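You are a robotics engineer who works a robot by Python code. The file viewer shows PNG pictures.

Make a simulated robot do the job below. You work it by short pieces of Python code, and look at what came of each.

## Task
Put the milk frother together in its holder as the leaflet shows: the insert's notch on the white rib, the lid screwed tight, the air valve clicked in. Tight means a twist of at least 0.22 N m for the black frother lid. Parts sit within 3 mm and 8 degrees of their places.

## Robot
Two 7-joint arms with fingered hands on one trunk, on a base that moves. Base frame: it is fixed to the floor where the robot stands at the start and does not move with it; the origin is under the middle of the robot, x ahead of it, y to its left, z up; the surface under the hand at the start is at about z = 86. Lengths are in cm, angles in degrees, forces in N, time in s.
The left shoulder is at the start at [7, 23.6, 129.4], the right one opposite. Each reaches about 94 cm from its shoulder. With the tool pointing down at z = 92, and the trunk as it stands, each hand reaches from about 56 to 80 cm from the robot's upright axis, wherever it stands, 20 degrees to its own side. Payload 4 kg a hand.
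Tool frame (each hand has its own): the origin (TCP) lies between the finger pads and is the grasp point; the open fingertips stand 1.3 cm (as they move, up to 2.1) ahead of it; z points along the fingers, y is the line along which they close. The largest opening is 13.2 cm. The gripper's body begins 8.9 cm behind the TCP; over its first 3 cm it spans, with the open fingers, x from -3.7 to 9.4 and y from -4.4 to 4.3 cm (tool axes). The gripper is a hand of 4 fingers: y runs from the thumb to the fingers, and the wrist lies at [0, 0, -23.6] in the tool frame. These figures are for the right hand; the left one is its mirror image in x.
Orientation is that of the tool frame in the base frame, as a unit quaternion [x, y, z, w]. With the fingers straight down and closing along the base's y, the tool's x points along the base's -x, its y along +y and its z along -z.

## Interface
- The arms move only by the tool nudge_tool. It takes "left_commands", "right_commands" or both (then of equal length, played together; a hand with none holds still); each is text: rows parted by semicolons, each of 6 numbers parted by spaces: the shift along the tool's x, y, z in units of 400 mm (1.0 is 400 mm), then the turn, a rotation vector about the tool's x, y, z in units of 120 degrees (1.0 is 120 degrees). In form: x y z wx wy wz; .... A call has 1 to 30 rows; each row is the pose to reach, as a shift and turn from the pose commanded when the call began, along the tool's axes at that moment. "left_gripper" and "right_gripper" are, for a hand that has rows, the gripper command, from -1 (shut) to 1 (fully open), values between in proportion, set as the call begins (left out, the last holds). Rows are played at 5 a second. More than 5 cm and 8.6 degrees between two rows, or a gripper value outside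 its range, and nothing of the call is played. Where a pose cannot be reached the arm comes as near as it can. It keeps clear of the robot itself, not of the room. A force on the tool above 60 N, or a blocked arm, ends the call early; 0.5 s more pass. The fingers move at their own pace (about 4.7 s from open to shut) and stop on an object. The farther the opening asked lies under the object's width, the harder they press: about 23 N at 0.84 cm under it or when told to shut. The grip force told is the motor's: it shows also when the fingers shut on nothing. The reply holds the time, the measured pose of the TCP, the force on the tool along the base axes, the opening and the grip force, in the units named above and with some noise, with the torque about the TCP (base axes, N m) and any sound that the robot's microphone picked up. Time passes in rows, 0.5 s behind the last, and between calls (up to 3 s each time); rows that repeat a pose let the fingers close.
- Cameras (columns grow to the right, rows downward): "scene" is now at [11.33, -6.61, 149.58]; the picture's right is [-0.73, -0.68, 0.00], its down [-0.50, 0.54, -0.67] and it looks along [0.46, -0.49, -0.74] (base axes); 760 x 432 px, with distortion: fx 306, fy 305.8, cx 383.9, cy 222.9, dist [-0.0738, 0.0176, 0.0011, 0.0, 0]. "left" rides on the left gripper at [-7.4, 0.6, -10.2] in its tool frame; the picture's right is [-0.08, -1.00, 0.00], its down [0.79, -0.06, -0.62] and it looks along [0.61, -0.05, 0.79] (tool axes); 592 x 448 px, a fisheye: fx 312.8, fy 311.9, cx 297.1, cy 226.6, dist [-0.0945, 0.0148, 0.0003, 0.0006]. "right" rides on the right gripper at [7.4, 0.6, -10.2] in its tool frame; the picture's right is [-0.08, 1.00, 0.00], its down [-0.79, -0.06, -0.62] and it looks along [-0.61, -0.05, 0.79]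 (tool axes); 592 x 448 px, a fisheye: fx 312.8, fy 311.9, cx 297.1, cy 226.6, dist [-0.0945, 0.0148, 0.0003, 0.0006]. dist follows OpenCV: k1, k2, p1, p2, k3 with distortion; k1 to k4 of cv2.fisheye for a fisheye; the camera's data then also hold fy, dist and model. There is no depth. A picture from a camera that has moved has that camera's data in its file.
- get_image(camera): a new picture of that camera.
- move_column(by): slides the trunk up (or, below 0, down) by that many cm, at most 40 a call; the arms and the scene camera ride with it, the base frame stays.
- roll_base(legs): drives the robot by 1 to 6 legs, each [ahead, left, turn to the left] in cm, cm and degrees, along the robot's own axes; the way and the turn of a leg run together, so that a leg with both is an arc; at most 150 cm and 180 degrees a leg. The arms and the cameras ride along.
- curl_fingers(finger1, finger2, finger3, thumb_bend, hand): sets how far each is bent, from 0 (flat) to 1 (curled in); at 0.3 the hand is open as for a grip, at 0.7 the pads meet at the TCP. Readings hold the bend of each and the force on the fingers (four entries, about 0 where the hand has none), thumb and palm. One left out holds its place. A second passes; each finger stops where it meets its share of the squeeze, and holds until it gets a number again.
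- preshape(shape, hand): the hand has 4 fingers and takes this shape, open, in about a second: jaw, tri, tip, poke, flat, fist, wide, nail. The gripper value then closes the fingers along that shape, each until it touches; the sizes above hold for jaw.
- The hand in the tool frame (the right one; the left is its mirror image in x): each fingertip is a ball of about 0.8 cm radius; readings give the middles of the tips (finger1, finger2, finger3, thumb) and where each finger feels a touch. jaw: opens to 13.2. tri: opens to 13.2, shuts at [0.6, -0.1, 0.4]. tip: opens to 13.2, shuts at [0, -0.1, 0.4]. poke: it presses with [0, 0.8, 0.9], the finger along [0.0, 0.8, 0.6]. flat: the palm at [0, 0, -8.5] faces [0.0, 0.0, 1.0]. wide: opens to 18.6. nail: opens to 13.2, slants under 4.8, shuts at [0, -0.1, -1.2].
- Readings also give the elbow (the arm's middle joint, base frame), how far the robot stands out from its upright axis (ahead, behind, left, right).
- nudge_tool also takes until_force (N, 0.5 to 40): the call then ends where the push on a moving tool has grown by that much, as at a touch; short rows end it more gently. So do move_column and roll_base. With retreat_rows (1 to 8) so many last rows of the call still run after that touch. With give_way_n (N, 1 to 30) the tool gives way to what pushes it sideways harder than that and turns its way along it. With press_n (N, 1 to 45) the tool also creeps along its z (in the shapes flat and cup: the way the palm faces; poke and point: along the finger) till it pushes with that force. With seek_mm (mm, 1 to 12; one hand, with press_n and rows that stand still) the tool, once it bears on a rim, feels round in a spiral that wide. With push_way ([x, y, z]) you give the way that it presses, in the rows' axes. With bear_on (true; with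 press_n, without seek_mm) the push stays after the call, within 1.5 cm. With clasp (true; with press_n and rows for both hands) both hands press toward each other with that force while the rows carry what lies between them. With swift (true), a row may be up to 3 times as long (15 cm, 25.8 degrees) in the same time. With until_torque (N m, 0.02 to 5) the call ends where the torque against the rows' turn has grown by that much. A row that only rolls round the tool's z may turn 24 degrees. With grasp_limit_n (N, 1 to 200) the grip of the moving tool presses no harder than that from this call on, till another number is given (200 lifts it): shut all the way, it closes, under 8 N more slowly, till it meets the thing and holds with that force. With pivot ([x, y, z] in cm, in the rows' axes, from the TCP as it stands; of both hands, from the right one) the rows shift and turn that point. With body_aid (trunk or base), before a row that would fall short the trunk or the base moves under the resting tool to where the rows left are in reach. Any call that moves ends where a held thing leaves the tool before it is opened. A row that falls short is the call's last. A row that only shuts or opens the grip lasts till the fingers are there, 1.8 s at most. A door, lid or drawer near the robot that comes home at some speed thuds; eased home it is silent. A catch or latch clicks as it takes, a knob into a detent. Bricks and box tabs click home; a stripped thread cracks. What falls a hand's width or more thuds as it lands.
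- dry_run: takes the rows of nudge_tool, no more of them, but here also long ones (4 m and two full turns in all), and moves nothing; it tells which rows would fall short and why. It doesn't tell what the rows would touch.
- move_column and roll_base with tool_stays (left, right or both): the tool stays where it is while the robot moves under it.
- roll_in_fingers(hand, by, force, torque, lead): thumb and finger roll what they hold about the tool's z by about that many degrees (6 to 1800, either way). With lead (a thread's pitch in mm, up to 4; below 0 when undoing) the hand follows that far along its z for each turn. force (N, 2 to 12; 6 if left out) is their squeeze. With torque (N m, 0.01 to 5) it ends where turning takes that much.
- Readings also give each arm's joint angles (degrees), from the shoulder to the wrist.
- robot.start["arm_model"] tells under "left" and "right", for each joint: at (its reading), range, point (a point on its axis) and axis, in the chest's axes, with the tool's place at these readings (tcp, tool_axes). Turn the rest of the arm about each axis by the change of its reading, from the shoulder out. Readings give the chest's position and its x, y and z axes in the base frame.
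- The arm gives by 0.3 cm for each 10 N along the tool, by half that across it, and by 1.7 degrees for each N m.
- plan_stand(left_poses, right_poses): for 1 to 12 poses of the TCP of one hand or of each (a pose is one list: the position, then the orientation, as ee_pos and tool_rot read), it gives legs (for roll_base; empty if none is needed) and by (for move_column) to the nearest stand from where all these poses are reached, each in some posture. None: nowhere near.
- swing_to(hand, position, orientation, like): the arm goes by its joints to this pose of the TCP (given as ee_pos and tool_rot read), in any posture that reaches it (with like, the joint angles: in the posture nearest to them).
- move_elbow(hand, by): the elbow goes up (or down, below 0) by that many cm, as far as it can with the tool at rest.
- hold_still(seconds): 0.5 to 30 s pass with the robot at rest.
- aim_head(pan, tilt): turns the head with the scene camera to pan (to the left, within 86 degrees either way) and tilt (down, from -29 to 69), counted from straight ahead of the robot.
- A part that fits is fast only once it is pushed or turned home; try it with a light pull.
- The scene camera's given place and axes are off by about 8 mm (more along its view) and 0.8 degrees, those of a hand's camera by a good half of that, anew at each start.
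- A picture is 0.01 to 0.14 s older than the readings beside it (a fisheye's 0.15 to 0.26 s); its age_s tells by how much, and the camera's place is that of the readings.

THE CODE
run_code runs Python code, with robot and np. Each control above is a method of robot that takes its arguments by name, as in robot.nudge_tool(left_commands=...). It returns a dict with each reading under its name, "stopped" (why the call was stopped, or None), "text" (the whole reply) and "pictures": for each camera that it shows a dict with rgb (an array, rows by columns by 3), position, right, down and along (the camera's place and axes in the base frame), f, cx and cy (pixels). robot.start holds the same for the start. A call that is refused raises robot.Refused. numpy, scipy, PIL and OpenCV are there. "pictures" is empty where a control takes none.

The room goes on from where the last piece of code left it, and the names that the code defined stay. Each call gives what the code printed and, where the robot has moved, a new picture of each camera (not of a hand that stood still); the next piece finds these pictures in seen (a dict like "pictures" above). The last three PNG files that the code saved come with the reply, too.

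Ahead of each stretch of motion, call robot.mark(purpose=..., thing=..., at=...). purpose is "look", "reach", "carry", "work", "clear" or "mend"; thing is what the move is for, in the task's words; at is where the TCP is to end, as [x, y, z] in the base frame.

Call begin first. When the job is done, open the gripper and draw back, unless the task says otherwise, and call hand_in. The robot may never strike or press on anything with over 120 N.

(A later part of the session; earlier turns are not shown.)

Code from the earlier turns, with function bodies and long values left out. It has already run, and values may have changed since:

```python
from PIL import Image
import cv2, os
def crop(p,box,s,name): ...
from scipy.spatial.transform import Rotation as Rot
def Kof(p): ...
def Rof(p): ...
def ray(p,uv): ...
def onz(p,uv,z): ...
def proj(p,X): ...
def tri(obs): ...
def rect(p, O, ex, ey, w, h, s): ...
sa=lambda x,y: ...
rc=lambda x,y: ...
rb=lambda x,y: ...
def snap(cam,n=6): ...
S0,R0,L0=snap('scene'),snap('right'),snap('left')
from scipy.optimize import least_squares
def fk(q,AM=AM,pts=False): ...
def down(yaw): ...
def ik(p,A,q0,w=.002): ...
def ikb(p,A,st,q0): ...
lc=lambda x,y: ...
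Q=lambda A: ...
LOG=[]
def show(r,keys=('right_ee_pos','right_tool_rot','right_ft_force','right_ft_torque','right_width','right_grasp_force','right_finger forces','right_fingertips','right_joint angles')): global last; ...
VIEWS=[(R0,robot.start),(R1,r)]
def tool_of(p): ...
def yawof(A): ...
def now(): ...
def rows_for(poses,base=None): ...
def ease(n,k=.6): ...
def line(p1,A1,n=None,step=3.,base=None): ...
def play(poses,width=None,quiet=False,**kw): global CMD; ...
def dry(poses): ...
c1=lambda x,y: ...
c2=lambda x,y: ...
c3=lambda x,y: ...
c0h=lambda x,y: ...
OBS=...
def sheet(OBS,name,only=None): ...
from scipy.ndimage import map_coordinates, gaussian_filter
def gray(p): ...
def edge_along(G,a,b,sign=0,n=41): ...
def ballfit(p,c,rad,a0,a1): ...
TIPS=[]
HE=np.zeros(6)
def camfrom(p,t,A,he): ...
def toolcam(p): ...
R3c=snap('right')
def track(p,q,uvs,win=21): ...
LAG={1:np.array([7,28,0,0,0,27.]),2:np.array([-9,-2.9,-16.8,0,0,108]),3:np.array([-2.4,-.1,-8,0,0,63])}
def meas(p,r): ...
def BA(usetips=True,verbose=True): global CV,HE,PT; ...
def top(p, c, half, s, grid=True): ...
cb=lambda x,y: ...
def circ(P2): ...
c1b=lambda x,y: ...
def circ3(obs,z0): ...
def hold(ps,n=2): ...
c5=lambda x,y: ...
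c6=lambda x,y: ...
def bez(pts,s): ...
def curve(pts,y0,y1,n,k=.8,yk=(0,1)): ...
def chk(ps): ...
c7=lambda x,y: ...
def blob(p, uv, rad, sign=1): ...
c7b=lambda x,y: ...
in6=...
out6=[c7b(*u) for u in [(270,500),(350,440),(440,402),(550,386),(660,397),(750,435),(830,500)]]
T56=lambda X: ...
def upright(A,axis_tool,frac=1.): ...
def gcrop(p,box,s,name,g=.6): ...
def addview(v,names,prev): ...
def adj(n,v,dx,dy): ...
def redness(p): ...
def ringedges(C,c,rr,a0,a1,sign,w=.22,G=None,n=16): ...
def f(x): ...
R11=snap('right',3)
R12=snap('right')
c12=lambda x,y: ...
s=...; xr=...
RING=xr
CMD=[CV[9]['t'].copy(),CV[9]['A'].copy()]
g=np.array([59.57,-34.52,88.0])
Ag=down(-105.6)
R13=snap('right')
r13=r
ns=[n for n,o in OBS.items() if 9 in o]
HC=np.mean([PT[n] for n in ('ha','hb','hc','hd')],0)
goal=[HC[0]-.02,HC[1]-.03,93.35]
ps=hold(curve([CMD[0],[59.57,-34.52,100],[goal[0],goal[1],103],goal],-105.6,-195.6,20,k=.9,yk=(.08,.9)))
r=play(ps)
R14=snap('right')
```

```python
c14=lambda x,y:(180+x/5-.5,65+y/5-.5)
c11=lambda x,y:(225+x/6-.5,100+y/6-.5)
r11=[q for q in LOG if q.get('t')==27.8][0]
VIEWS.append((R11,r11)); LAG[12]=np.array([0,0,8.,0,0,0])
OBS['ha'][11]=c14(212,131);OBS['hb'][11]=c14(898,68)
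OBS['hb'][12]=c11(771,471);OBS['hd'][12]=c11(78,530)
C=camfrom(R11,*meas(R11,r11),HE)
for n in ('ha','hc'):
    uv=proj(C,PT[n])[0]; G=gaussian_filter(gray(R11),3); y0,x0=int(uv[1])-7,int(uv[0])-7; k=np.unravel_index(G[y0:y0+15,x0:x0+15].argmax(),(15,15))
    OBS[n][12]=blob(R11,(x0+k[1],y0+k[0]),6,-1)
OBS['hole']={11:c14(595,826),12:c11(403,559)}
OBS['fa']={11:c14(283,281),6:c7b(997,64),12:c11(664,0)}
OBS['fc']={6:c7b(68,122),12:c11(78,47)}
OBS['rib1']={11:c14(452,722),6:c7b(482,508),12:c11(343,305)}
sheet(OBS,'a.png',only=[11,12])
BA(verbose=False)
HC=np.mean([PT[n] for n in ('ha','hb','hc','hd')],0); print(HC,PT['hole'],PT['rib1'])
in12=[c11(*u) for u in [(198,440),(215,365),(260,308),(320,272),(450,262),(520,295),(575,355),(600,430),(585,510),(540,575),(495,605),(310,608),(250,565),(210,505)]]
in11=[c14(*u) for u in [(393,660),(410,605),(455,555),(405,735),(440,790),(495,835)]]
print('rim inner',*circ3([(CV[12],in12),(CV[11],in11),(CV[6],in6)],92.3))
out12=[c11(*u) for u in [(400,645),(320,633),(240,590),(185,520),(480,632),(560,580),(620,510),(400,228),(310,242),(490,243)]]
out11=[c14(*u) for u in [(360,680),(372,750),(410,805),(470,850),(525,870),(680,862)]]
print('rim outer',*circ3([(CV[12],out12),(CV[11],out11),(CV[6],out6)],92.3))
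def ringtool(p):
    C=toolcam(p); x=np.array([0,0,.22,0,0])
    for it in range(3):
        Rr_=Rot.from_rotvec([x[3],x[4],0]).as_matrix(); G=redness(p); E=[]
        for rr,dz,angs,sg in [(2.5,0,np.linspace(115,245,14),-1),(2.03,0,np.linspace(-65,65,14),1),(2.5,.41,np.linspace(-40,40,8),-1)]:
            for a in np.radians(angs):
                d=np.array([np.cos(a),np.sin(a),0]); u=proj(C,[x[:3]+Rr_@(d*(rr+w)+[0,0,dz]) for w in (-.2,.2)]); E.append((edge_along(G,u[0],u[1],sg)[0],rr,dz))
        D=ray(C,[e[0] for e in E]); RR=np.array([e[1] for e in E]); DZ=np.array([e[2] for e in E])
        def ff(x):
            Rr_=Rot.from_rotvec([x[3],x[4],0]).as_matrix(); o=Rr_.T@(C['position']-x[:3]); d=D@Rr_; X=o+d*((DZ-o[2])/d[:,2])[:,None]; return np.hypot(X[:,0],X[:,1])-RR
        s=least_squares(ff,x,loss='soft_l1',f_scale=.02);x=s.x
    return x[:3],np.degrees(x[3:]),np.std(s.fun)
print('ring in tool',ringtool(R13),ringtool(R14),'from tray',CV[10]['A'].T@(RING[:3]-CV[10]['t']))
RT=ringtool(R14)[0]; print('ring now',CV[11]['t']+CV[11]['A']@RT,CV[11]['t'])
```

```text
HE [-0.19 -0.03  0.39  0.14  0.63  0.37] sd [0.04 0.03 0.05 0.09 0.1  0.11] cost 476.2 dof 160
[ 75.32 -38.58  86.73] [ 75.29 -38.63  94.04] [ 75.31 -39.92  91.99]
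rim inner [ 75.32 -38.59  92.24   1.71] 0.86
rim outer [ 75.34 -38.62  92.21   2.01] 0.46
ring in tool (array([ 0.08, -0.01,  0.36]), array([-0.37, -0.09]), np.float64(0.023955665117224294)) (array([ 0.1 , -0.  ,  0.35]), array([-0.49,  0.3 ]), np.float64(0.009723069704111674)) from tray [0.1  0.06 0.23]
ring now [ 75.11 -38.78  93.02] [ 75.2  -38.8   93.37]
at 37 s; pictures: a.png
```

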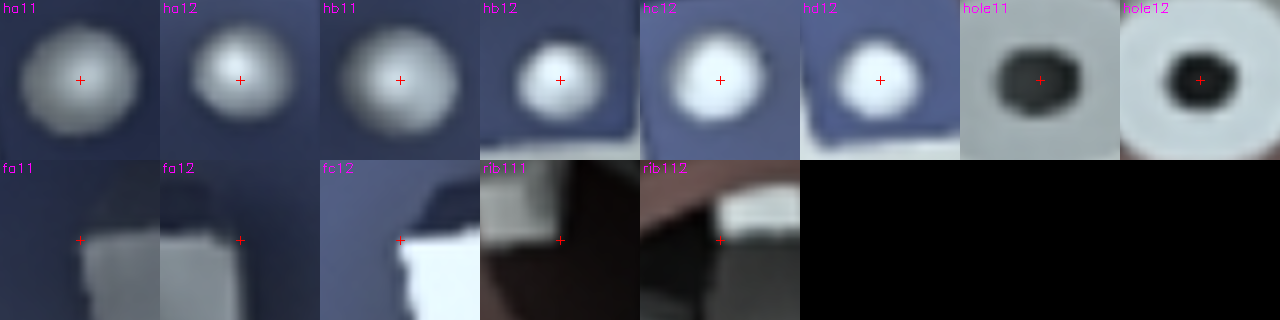

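```python
def resid(th=.8,drop=None):
    for n in PT:
        for v,uv in list(OBS[n].items()):
            e=proj(CV[v],PT[n])[0]-uv
            if np.abs(e).max()>th: print(n,v,e)
            if drop and np.abs(e).max()>drop: del OBS[n][v]
resid(drop=2.5)
BA(); resid()
HC=np.mean([PT[n] for n in ('ha','hb','hc','hd')],0); print(HC)
print('rim inner',*circ3([(CV[12],in12),(CV[11],in11),(CV[6],in6)],92.3))
xo,sd=circ3([(CV[12],out12),(CV[11],out11),(CV[6],out6)],92.3); print('rim outer',xo,sd)
print('ring in tool',ringtool(R13),ringtool(R14),'from tray',CV[10]['A'].T@(RING[:3]-CV[10]['t']))
RT=ringtool(R14)[0]; print('ring now',CV[11]['t']+CV[11]['A']@RT,CV[11]['t'])
```

```text
td 10 [-11.82  -3.5 ]
hb 10 [0.42 0.88]
cd 9 [1.88 0.48]
cd 10 [-8.74 -1.43]
HE [-0.18 -0.01  0.38  0.1   0.56  0.33] sd [0.04 0.03 0.05 0.09 0.1  0.11] cost 119.8 dof 156
[[ 0.05  0.02 -0.    0.02 -0.04 -0.02 -0.  ]
 [-0.2   0.06  0.05  0.06  0.16 -0.11  1.2 ]
 [ 0.03  0.05  0.04  0.03  0.01  0.03 -2.02]
 [-0.06 -0.01 -0.01 -0.01 -0.02 -0.01  1.04]
 [ 0.02 -0.01 -0.04  0.02  0.06 -0.1   0.  ]
 [ 0.05 -0.08  0.01  0.02  0.03  0.07  0.  ]
 [-0.01  0.07 -0.1  -0.04 -0.07  0.35  0.  ]
 [ 0.02 -0.1   0.01 -0.03 -0.02  0.03 -0.  ]
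 [ 0.04  0.04  0.07  0.02  0.02  0.03 -0.  ]
 [-0.03  0.01 -0.01 -0.01  0.06 -0.04  0.  ]
 [ 0.03  0.07 -0.01 -0.    0.01 -0.02  0.  ]
 [-0.01 -0.09 -0.02 -0.   -0.02 -0.05 -0.  ]
 [-0.   -0.06  0.    0.01 -0.03  0.01 -0.  ]]
ta [ 44.88 -33.72  86.55] 0.22
tb [ 46.56 -27.53  86.55] 0.24
tc [ 61.66 -38.24  86.56] 0.46
td [ 63.33 -32.07  86.55] 0.38
ha [ 70.32 -41.05  86.76] 0.21
hb [ 72.25 -33.94  86.76] 0.29
hc [ 78.4  -43.24  86.76] 0.25
ins [ 52.37 -32.4   91.5 ] 0.39
cc [ 62.23 -39.19  86.44] 0.67
cd [ 64.31 -31.47  86.45] 0.66
ca [ 43.91 -34.3   86.44] 0.35
tab1 [ 39.23 -15.6   86.15] 0.5
hd [ 80.33 -36.13  86.76] 0.33
hole [ 75.29 -38.63  94.05] 0.01
fa [ 71.86 -40.56  88.55] 0.65
fc [ 77.21 -42.17  88.86] 0.13
rib1 [ 75.31 -39.92  92.  ] 0.14
[ 75.33 -38.59  86.76]
rim inner [ 75.32 -38.59  92.25   1.71] 0.86
rim outer [ 75.34 -38.62  92.22   2.01] 0.47
ring in tool (array([ 0.09, -0.01,  0.35]), array([-0.29, -0.12]), np.float64(0.023957075325355022)) (array([0.11, 0.  , 0.34]), array([-0.41,  0.27]), np.float64(0.009722192790204524)) from tray [0.09 0.02 0.29]
ring now [ 75.11 -38.78  93.03] [ 75.21 -38.81  93.37]
at 37 s; pictures: none, as the robot has not moved
```

```python
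BC=np.array([75.33,-38.61]);ZR=92.23
CMD=[CV[11]['t'].copy(),CV[11]['A'].copy()]
Ag=down(-195.6); RT=np.array([.1,0,.32])
r=play(hold(line(np.r_[BC,ZR+.41+.15]-Ag@RT,Ag,n=2),1))
R15=snap('right')
gcrop(R15,(180,65,410,280),5,'b.png',.7)
def locate(p,r,obs,st=.08,sr=.1):
    t,A=meas(p,r); X=np.array([PT[n] for n in obs]); U=np.array(list(obs.values()))
    mk=lambda x:camfrom(p,t+x[:3],Rot.from_rotvec(x[3:],degrees=True).as_matrix()@A,HE)
    s=least_squares(lambda x:np.r_[((proj(mk(x),X)-U)/.3).ravel(),x[:3]/st,x[3:]/sr],np.zeros(6),loss='soft_l1',f_scale=2)
    print('locate',s.x,'max res px',np.abs(s.fun[:-6]).max()*.3); return mk(s.x)
ns=['ha','hb','hole']
ob=dict(zip(ns,track(R14,R15,[OBS[n][11] for n in ns],17))); ob['hole']=blob(R15,ob['hole'],5,1); print(ob)
C15=locate(R15,r,ob); print(C15['t']+C15['A']@RT, ringtool(R15))
```

```text
t 38.5 stopped None
   right_ee_pos [75.47, -38.73, 93.1]
   right_tool_rot [0.137, 0.991, -0.002, -0.003]
   right_ft_force [0.5, 0.2, -0.8]
   right_ft_torque [-0.02, -0.02, 0.02]
   right_width 4.54
   right_grasp_force 6.2
   right_finger forces [0.0, 5.4, 0.0, 0.0, 5.4, 0.0]
   right_fingertips [[2.26, 7.83, 0.29], [0.02, 3.05, 0.62], [-2.38, 8.35, 0.14], [0.03, -3.28, 0.29]]
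   right_joint angles [-59.6, 121.6, 22.2, 69.5, -55.4, 27.9, 53.5]
  * right_touch [None, [0.04, 2.45, 0.45], None, [0.04, -2.45, 0.44]]
  * right joints allow a turn about the tool's z of [120.0, -270.0]
  tool(cam) [ 75.49 -38.63  93.14] 164.31 [-0.11 -0.2 ] cmd [ 75.43 -38.64  93.11] 164.4
{'ha': array([217.93,  90.19], dtype=float32), 'hb': array([357.11,  76.83], dtype=float32), 'hole': (np.float64(291.9735107421875), np.float64(231.84918212890625))}
locate [-0.06  0.03 -0.05 -0.    0.   -0.06] max res px 0.2978785960673065
[ 75.32 -38.62  92.75] (array([0.11, 0.01, 0.33]), array([-0.38,  0.38]), np.float64(0.010447023997651421))
at 39 s; pictures: scene, b.png
```

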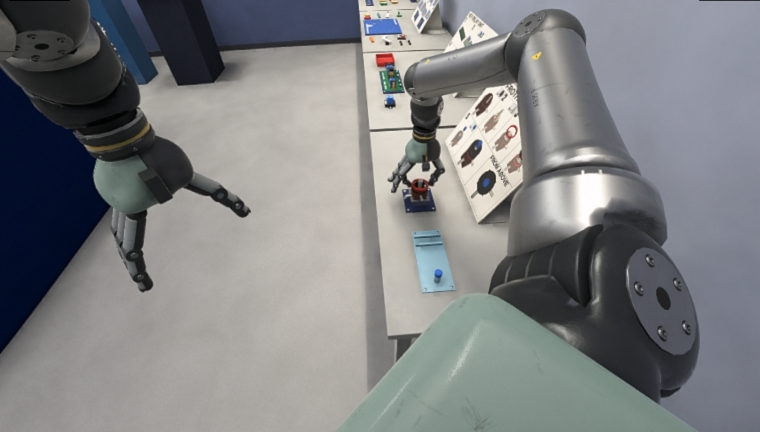

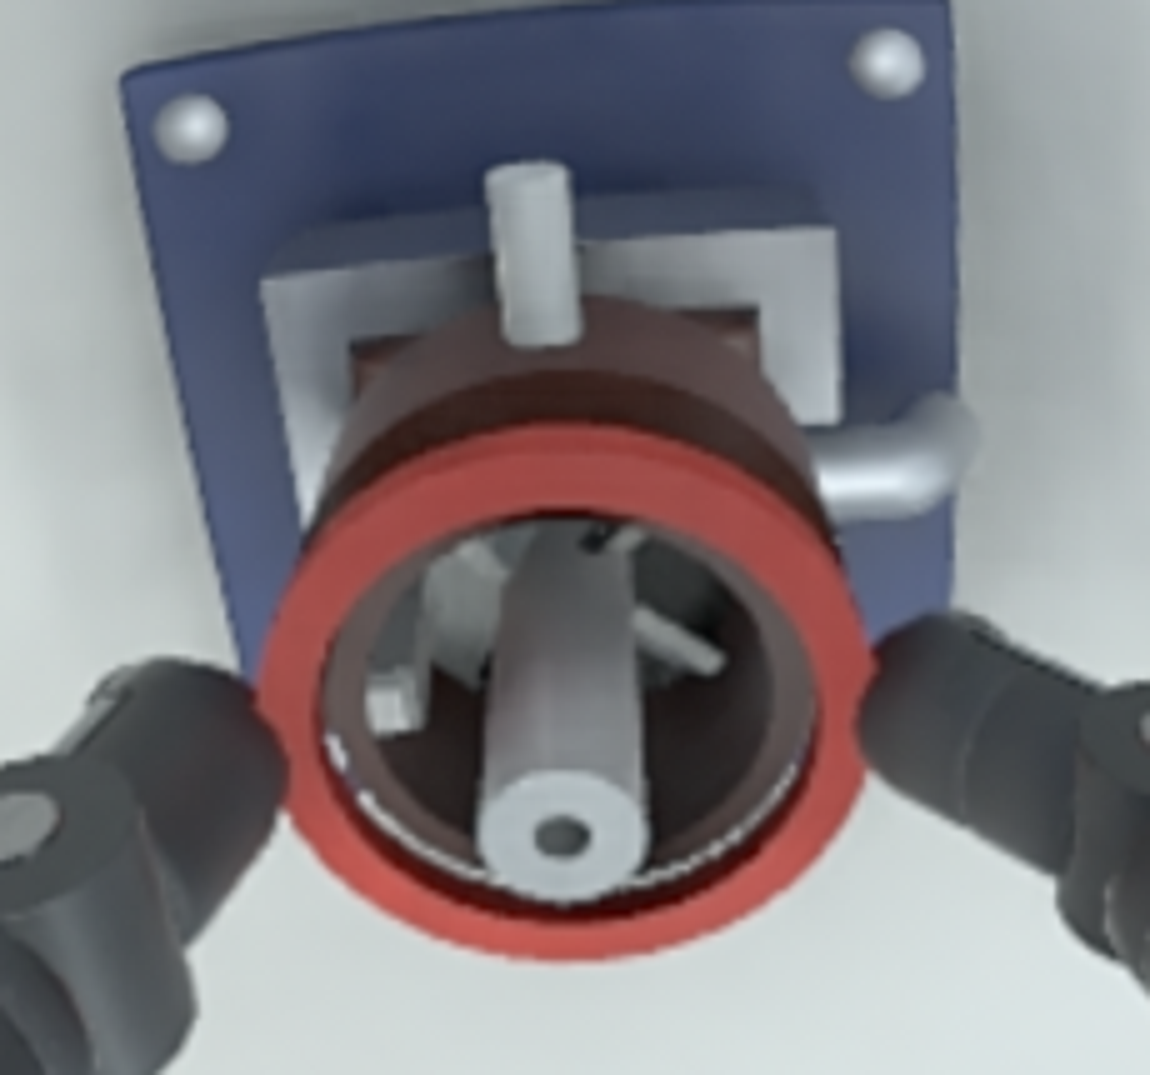

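```python
p0=CMD[0]+CMD[1]@np.array([-.01,.015,0]);A0=CMD[1]
r=play([(p0-[0,0,d],A0) for d in (.15,.35,.6,.85,1.1,1.3,1.45,1.6,1.75,1.9)],until_force=2.5)
R16=snap('right')
gcrop(R16,(180,65,410,280),5,'b.png',.7)
print(ringtool(R16))
```

```text
t 40.9 stopped stopped in row 9 (right hand): the force on the tool changed by as much as was asked; the commanded pose now lies on the row's line, as far along as the tool got
   right_ee_pos [75.46, -38.49, 91.85]
   right_tool_rot [0.137, 0.991, -0.002, -0.003]
   right_ft_force [0.2, 0.3, 2.4]
   right_ft_torque [-0.01, -0.02, 0.0]
   right_width 4.54
   right_grasp_force 5.6
   right_finger forces [0.0, 5.5, 0.1, 0.1, 5.6, 0.1]
   right_fingertips [[2.26, 7.83, 0.29], [0.02, 3.05, 0.62], [-2.38, 8.35, 0.14], [-0.03, -3.18, 0.28]]
   right_joint angles [-60.3, 123.0, 19.1, 69.8, -51.1, 29.1, 56.2]
  * right_touch [None, [0.05, 2.48, 0.51], None, [0.03, -2.54, 0.38]]
  * right joints allow a turn about the tool's z of [120.0, -270.0]
  * stopped in row 9 (right hand) the force on the tool changed by as much as was asked; the commanded pose now lies on the row's line, as far along as the tool got
  tool(cam) [ 75.4  -38.5   91.96] 164.15 [-0.12 -0.18] cmd [ 75.44 -38.63  91.21] 164.4
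(array([ 0.09, -0.  ,  0.25]), array([ 1.79, -2.76]), np.float64(0.040036928667328685))
at 41 s; pictures: scene, right, b.png
```

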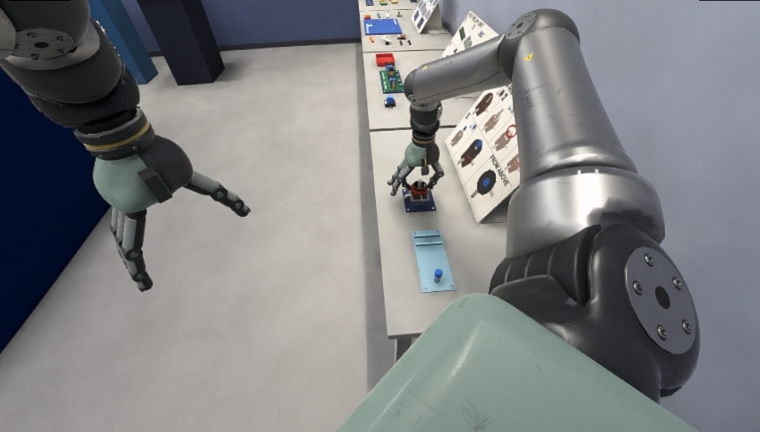

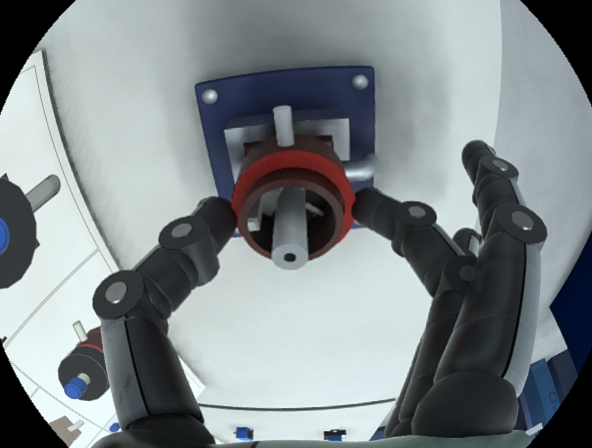

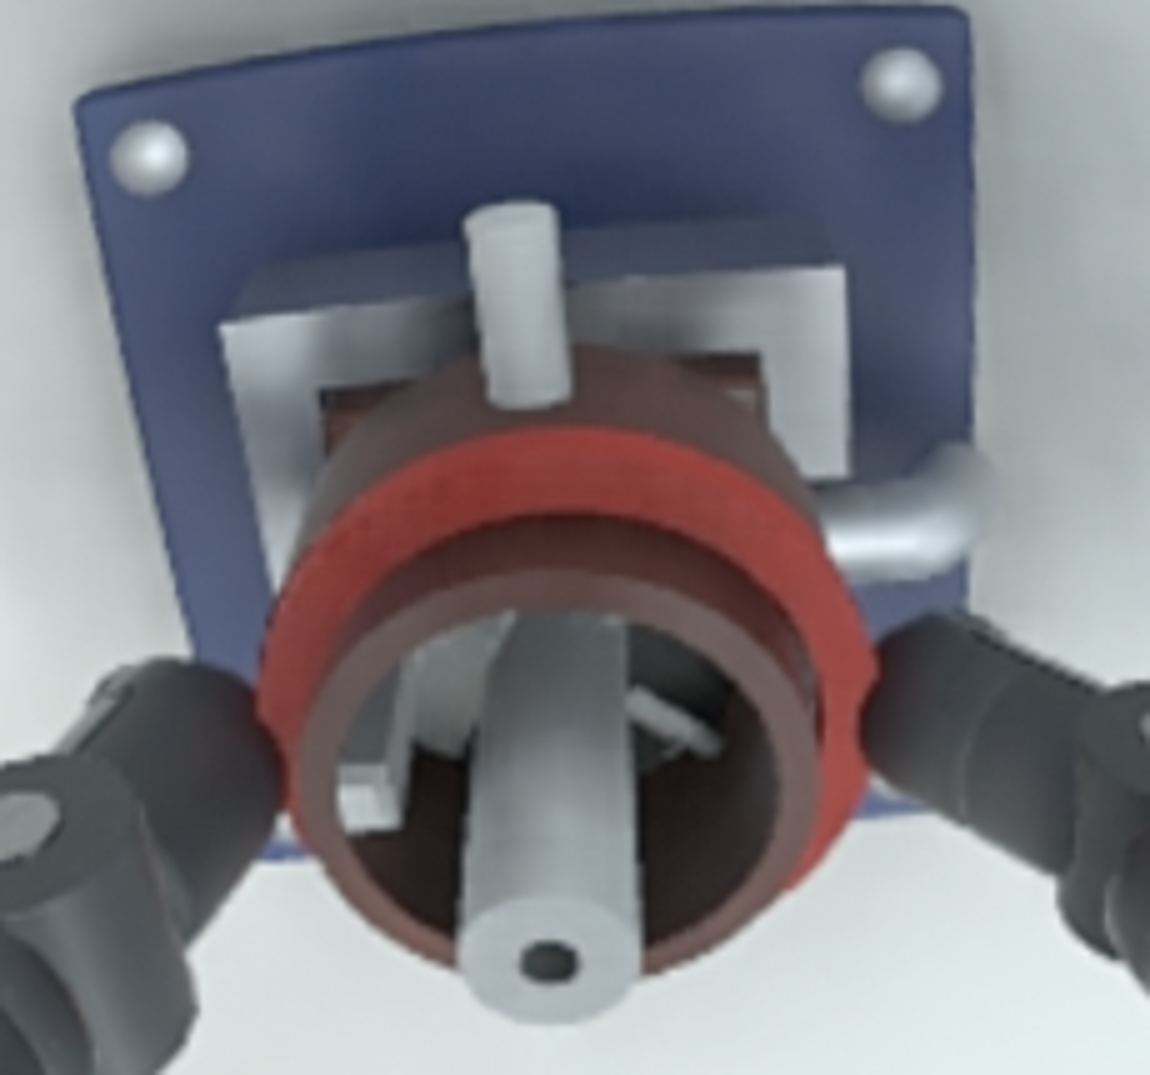

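```python
print(sorted(os.listdir('pics'))[:12],len(os.listdir('pics')))
crop(R0,(100,72,156,124),16,'a.png')
crop(R3c,(530,245,592,315),12,'b.png')
S16=snap('scene'); crop(S16,(370,60,480,220),7,'c.png')
```

```text
['000_left.json', '000_left.png', '000_right.json', '000_right.png', '000_scene.json', '000_scene.png', '001_left.json', '001_left.png', '001_right.json', '001_right.png', '001_scene.json', '001_scene.png'] 402
at 41 s; pictures: a.png, b.png, c.png
```

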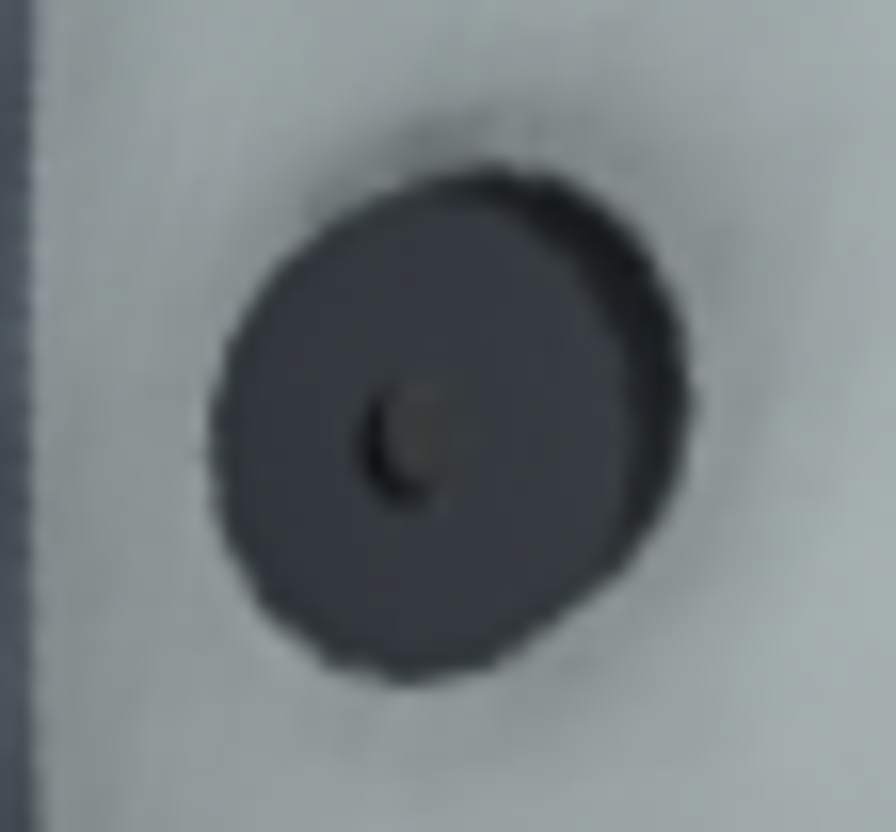

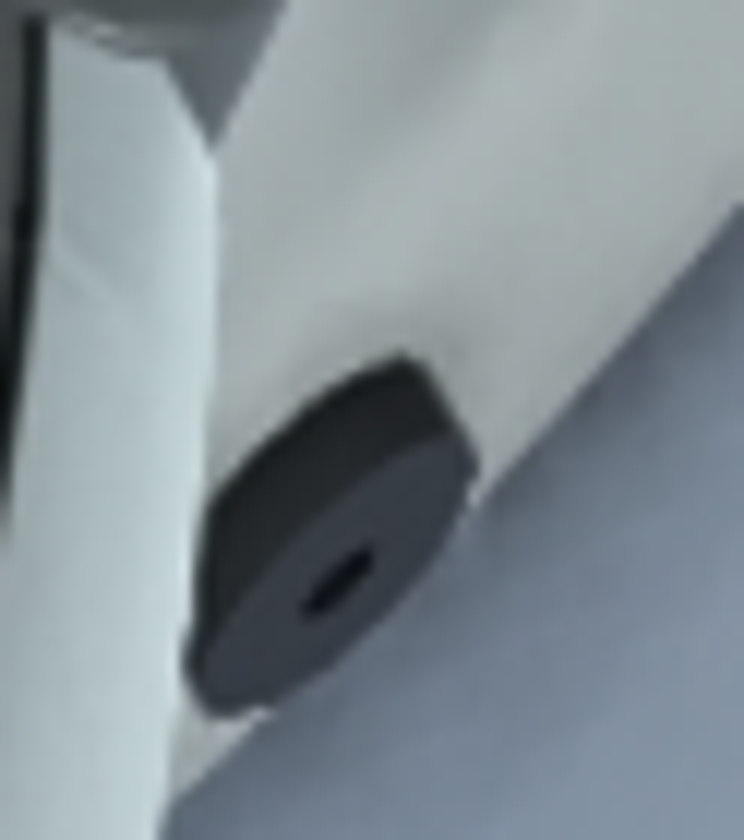

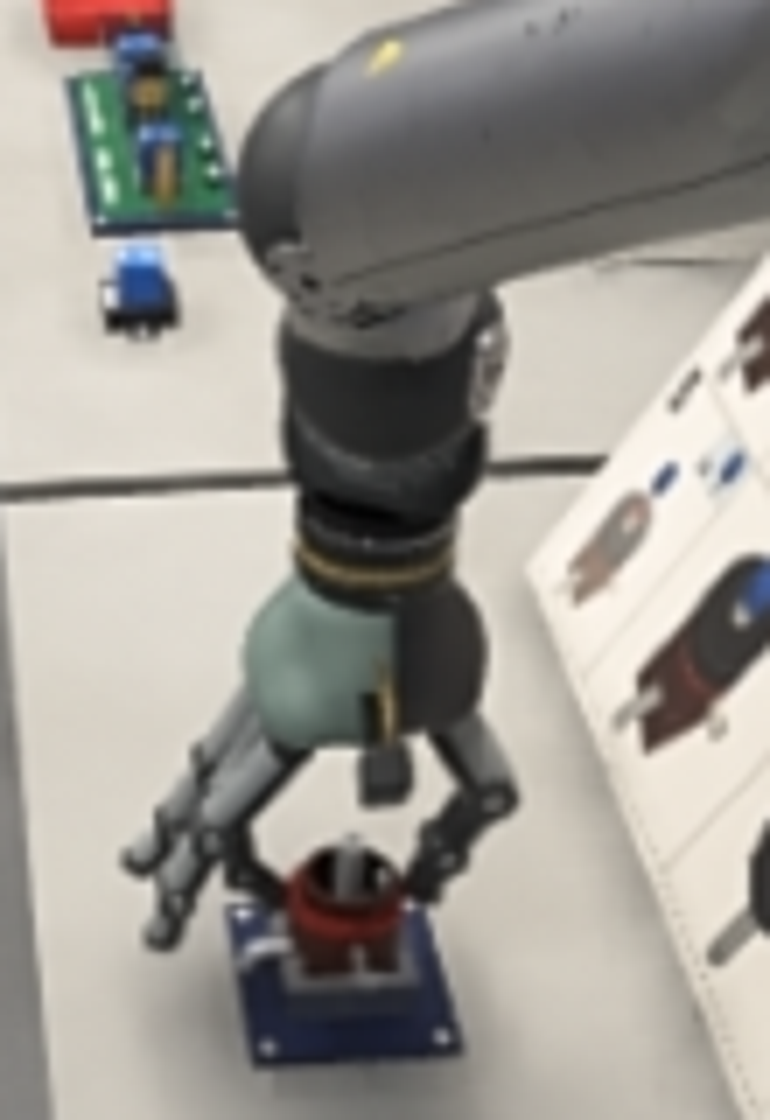

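```python
import json,glob
la=lambda x,y:(100+x/16-.5,72+y/16-.5); lb=lambda x,y:(530+x/12-.5,245+y/12-.5)
LID,res=tri([(CV[0],la(416,440)),(CV[4],lb(338,583))]); print(LID,res)
U=np.array([np.cos(np.radians(-15.3)),np.sin(np.radians(-15.3)),0]);N=np.array([U[1],-U[0],0])
print('lid u,n',LID@U,LID@N)
print('r',np.linalg.norm(onz(CV[0],[la(210,440),la(410,685),la(300,245),la(630,440),la(262,605)],LID[2])-LID,axis=1))
print('back edge n',onz(CV[0],[la(33,100),la(35,700)],86.1)@N,onz(CV[4],[lb(740,205),lb(170,810)],86.1)@N)
print('wall n',onz(L0,[(414,168),(356,256),(421,170),(362,262)],0)@N)
sc=[]
for fjs in sorted(glob.glob('pics/*_scene.json')): sc.append(fjs)
print(sc)
ims=[np.array(Image.open(f_[:-4]+'png').convert('RGB'))[40:260,370:500] for f_ in sc[15:-6]]
Image.fromarray(np.hstack(ims)).save('a.png')
crop(L0,(320,120,592,300),4,'b.png')
```

```text
[ 42.96 -74.21  87.63] [array([ 0.1, -0.1]), array([ 0.1, -0. ])]
lid u,n 61.02311455485054 60.241484153880705
r [2.58 2.61 2.53 2.5  2.6 ]
back edge n [66.28 66.25] [66.56 66.76]
wall n [67.07 64.87 71.22 70.63]
['pics/000_scene.json', 'pics/001_scene.json', 'pics/002_scene.json', 'pics/003_scene.json', 'pics/004_scene.json', 'pics/005_scene.json', 'pics/006_scene.json', 'pics/007_scene.json', 'pics/008_scene.json', 'pics/022_scene.json', 'pics/030_scene.json', 'pics/031_scene.json', 'pics/032_scene.json', 'pics/033_scene.json', 'pics/034_scene.json', 'pics/035_scene.json', 'pics/036_scene.json', 'pics/047_scene.json', 'pics/056_scene.json', 'pics/070_scene.json', 'pics/079_scene.json', 'pics/088_scene.json', 'pics/096_scene.json', 'pics/106_scene.json', 'pics/115_scene.json', 'pics/124_scene.json', 'pics/133_scene.json', 'pics/148_scene.json', 'pics/157_scene.json', 'pics/167_scene.json', 'pics/176_scene.json', 'pics/185_scene.json',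 'pics/186_scene.json', 'pics/187_scene.json', 'pics/188_scene.json', 'pics/189_scene.json', 'pics/190_scene.json', 'pics/191_scene.json']
at 41 s; pictures: b.png
```

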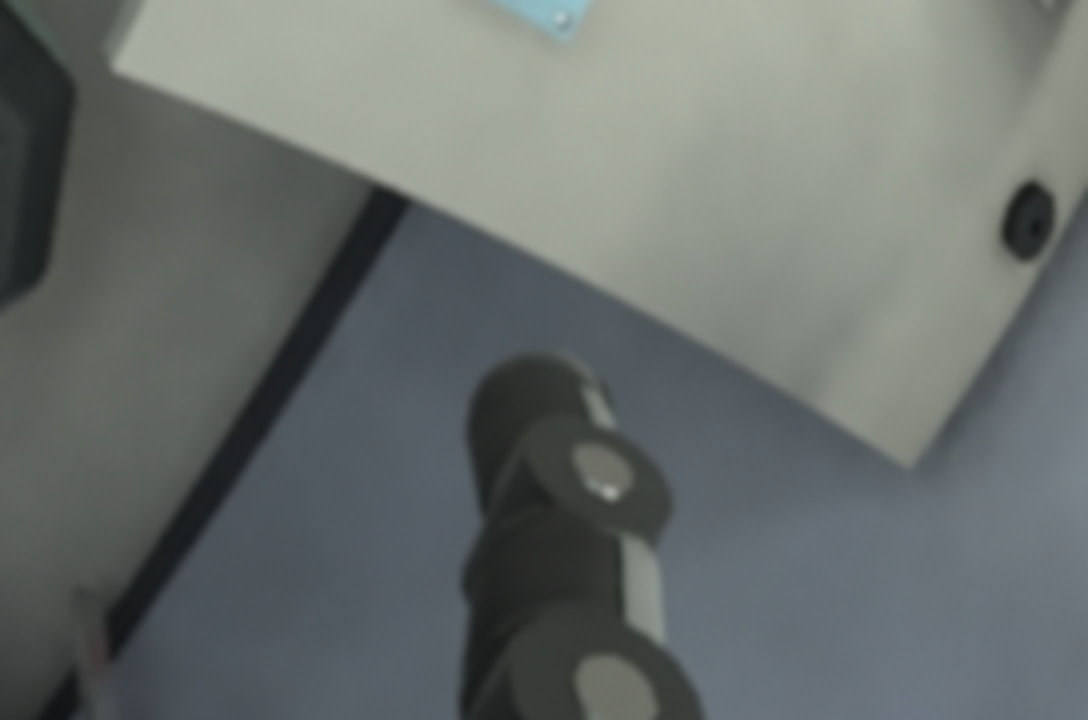

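```python
def load(n):
    j=json.load(open(f'pics/{n}.json')); p=dict(S16); p.update({k:np.array(j[k]) for k in ('position','right','down','along')}); p['rgb']=np.array(Image.open(f'pics/{n}.png').convert('RGB')); p.pop('rgbf'); return p
print('wall foot',onz(L0,[(320+375/4,120+187/4),(320+108/4,120+612/4)],0)@N)
outs=[]
for nm,v in (('096_scene',6),('148_scene',9)):
    p=load(nm); t,A=CV[v]['t'],CV[v]['A']
    u=proj(p,t+A@np.array([0,0,-16]))[0]; x0,y0=int(u[0])-50,int(u[1])-85
    im=cv2.resize(p['rgb'][y0:y0+160,x0:x0+100],None,fx=7,fy=7,interpolation=cv2.INTER_CUBIC)
    for z in (-10,-15,-20,-25,-30):
        for x in (-8,-6,-4,0,4,8):
            w=(proj(p,t+A@np.array([x,0,z]))[0]-[x0,y0]+.5)*7; cv2.circle(im,(int(w[0]),int(w[1])),3,(255,0,0) if x else (0,255,0),-1)
    outs.append(im)
Image.fromarray(np.hstack(outs)).save('c.png')
```

```text
wall foot [66.59 66.17]
at 41 s; pictures: c.png
```

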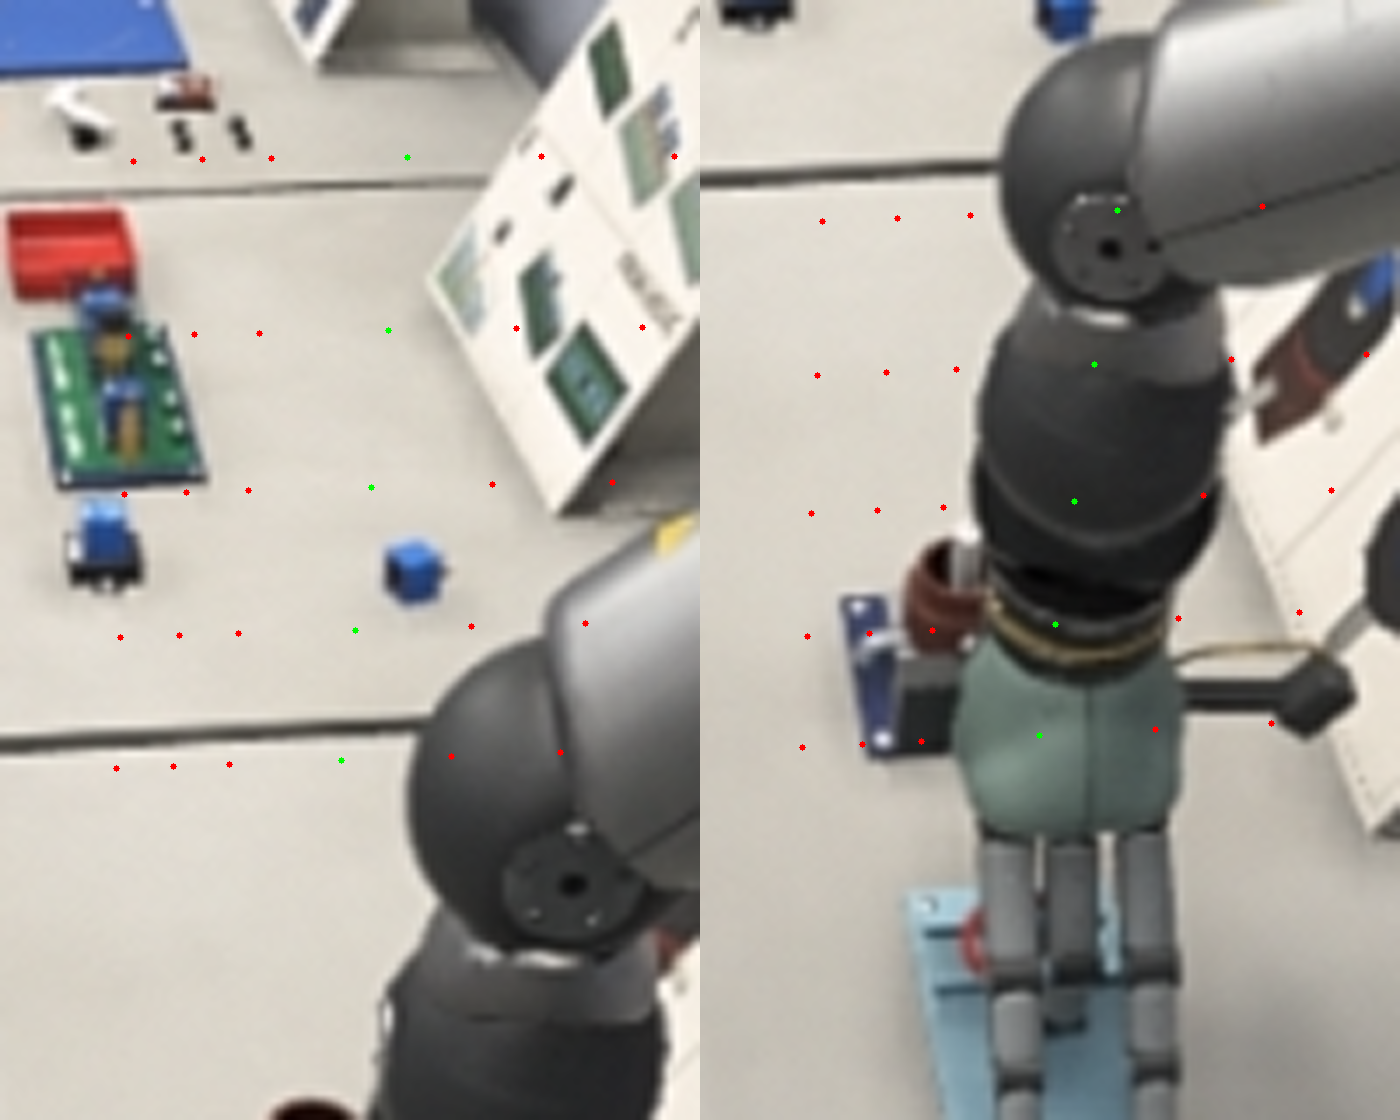

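```python
outs=[]
for nm,v in (('106_scene',6),('124_scene',8)):
    p=load(nm); t,A=CV[v]['t'],CV[v]['A']
    u=proj(p,t+A@np.array([0,0,-16]))[0]; x0,y0=int(u[0])-30,int(u[1])-40
    im=cv2.resize(p['rgb'][y0:y0+90,x0:x0+72],None,fx=10,fy=10,interpolation=cv2.INTER_CUBIC)
    for z in (-5,-10,-15,-20):
        for x in (-8,-6,-4,0,4,8):
            w=(proj(p,t+A@np.array([x,0,z]))[0]-[x0,y0]+.5)*10; cv2.circle(im,(int(w[0]),int(w[1])),3,(255,0,0) if x else (0,255,0),-1)
    outs.append(im)
Image.fromarray(np.hstack(outs)).save('c.png')
C=CV[4]; im=(255*(C['rgbf'][290:440,180:440]/255)**.6).astype(np.uint8); im=cv2.resize(im,None,fx=5,fy=5,interpolation=cv2.INTER_CUBIC)
for n_,col in ((64,(0,255,0)),(66,(255,0,0)),(68,(255,255,0))):
    for u_ in range(-200,100,10):
        w=(proj(C,U*u_+N*n_)[0]-[180,290]+.5)*5; cv2.circle(im,(int(w[0]),int(w[1])),2,col,-1)
Image.fromarray(im).save('a.png')
```

```text
at 41 s; pictures: c.png, a.png
```

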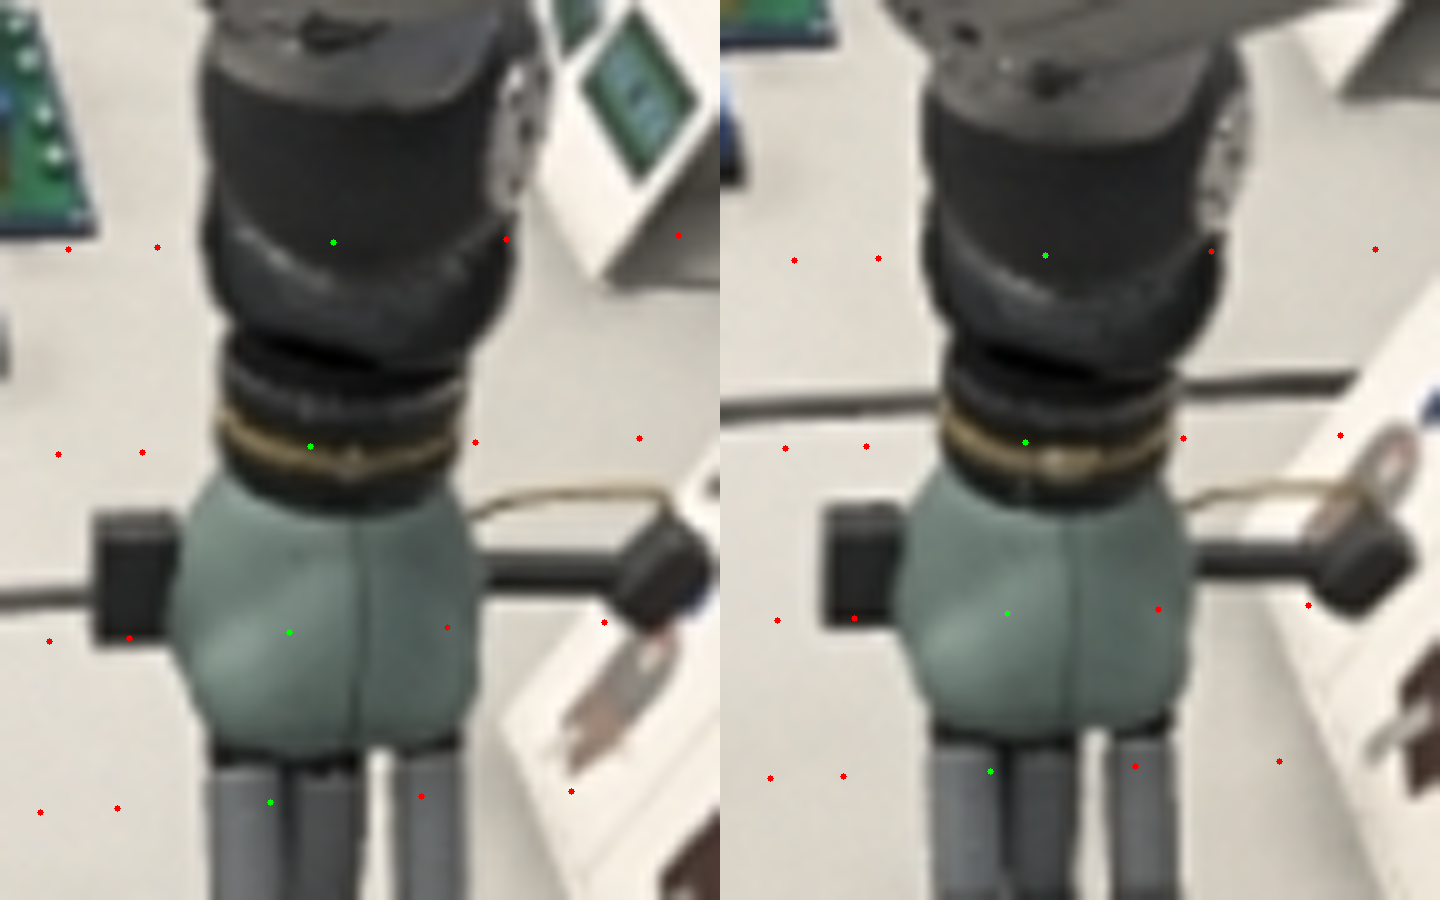

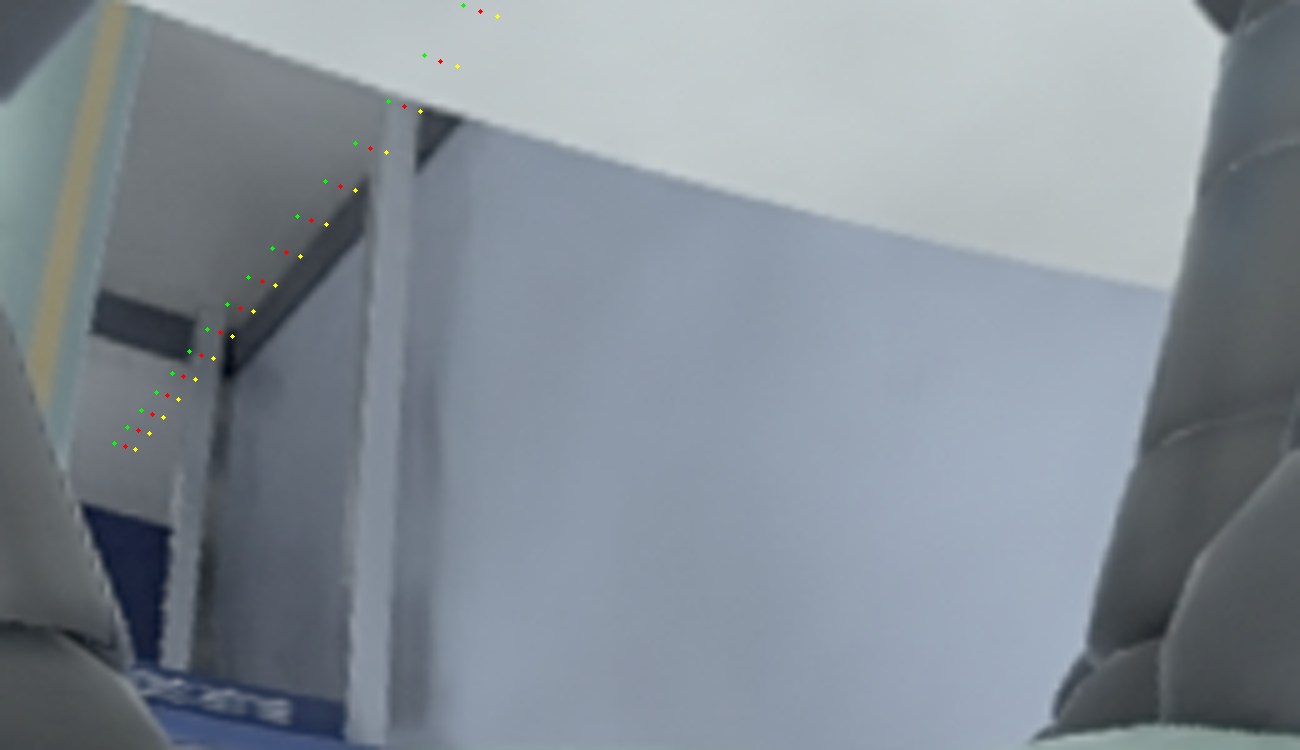

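```python
un=lambda u,n,z:U*u+N*n+np.array([0,0,z])
CMD=list(meas(R16,r)); CMD[0]=CMD[0]-[0,0,.07]
HP=np.array([[x,y,z] for x in (-4,4) for y in (-3,8.2) for z in (1.3,-4,-9)]+[[x,-8.5,z] for x in (-1.2,1.2) for z in (1.3,-4,-8)]+[[x,y,z] for x in (-6,9.4) for y in (-2,2.5) for z in (-9,-13)]+[[x,y,z] for x in (-4,4) for y in (-4,4) for z in (-18,-24,-32)])
def clear(ps):
    dl=99;dv=99;db=99;w=0
    for p,A in ps:
        X=p+HP@A.T;u=X@U;n=X@N
        q=np.c_[np.maximum(71.3-u,0),np.maximum(np.maximum(33.5+(X[:,2]-86)*.577-n,0)*.866,n-53),np.maximum(X[:,2]-112,0)]
        dl=min(dl,np.linalg.norm(q,axis=1).min());dv=min(dv,np.linalg.norm(X-[47.5,-31,90],axis=1).min());w=max(w,n.max())
    print('leaflet',round(dl,1),'valve',round(dv,1),'max n',round(w,1))
goal=np.r_[LID[:2],90.6]
ps=hold(curve([CMD[0],CMD[0]+[0,0,10],CMD[0]+[-3,1,10],un(46,12,101),un(52,42,99),un(56,60,99),goal],-195.7,-285.5,27,k=.6,yk=(.1,.85)))
clear(ps); chk(ps); print(np.array([p for p,_ in ps[:8]]))
```

```text
leaflet 3.9 valve 11.5 max n 66.3
max step 4.2 5.54 29
every row is in reach
right fingertips at the last pose, as now bent (base frame): [[51.3, -74.2, 90.1], [46.1, -75.2, 89.9], [50.6, -78.8, 90.2], [40.1, -73.5, 90.1]]
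[[ 75.42 -38.49  92.83]
 [ 75.34 -38.46  93.96]
 [ 75.12 -38.38  95.15]
 [ 74.69 -38.23  96.32]
 [ 73.93 -38.    97.41]
 [ 72.75 -37.67  98.37]
 [ 71.1  -37.3   99.17]
 [ 68.93 -36.96  99.78]]
at 41 s; pictures: scene
```

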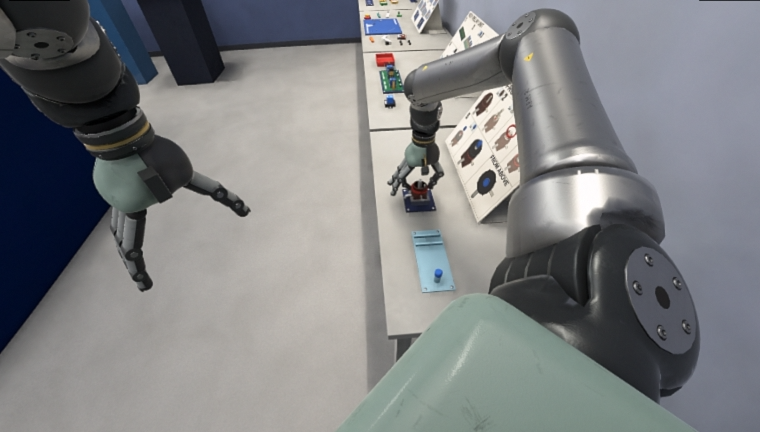

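```python
ps=hold(curve([CMD[0],CMD[0]+[0,0,10],CMD[0]+[-3,1,10],un(44,12,101),un(49,42,99),un(54,60,99),goal],-195.7,-285.5,27,k=.6,yk=(.1,.85)))
clear(ps)
robot.mark(purpose='clear',thing='red seal ring',at=[75.0,-38.4,96.0])
r=robot.preshape(shape='jaw',hand='right'); show(r,('right_ee_pos','right_width','right_ft_force'))
R17=snap('right',3); gcrop(R17,(180,65,410,280),4,'a.png',.7)
assert r['right_width']>8
robot.mark(purpose='reach',thing='black frother lid',at=[LID[0],LID[1],87.6])
r=play(ps,width=7.2,grasp_limit_n=15)
R18=snap('right'); VIEWS.append((R18,r)); print(len(VIEWS)-1)
gcrop(R18,(190,90,410,270),5,'b.png',.6)
```

```text
leaflet 3.9 valve 11.2 max n 66.3
t 41.8 stopped None
   right_ee_pos [75.47, -38.52, 91.8]
   right_width 13.19
   right_ft_force [1.0, 0.4, -0.6]
t 48.1 stopped None
   right_ee_pos [43.12, -74.42, 90.42]
   right_tool_rot [0.795, 0.607, 0.0, 0.002]
   right_ft_force [-0.6, 0.2, -0.1]
   right_ft_torque [0.02, -0.02, 0.0]
   right_width 7.32
   right_grasp_force 0.1
   right_finger forces [0.0, 0.1, 0.0, 0.0, 0.1, 0.1]
   right_fingertips [[2.32, 4.44, 0.53], [0.0, 4.39, 0.48], [-2.3, 4.38, 0.41], [-0.01, -4.63, 0.43]]
   right_joint angles [39.9, 117.8, -100.4, 79.3, -35.5, 29.7, 107.4]
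  * left_mean force [0.34, 0.02, -0.04]
  * right_mean force [-0.11, 0.18, -0.13]
  * right joints allow a turn about the tool's z of [90.0, -340.0]
  tool(cam) [ 42.91 -74.41  90.52] 74.56 [ 0.14 -0.12] cmd [ 42.96 -74.21  90.6 ] 74.5
13
at 48 s; pictures: scene, right, a.png, b.png
```

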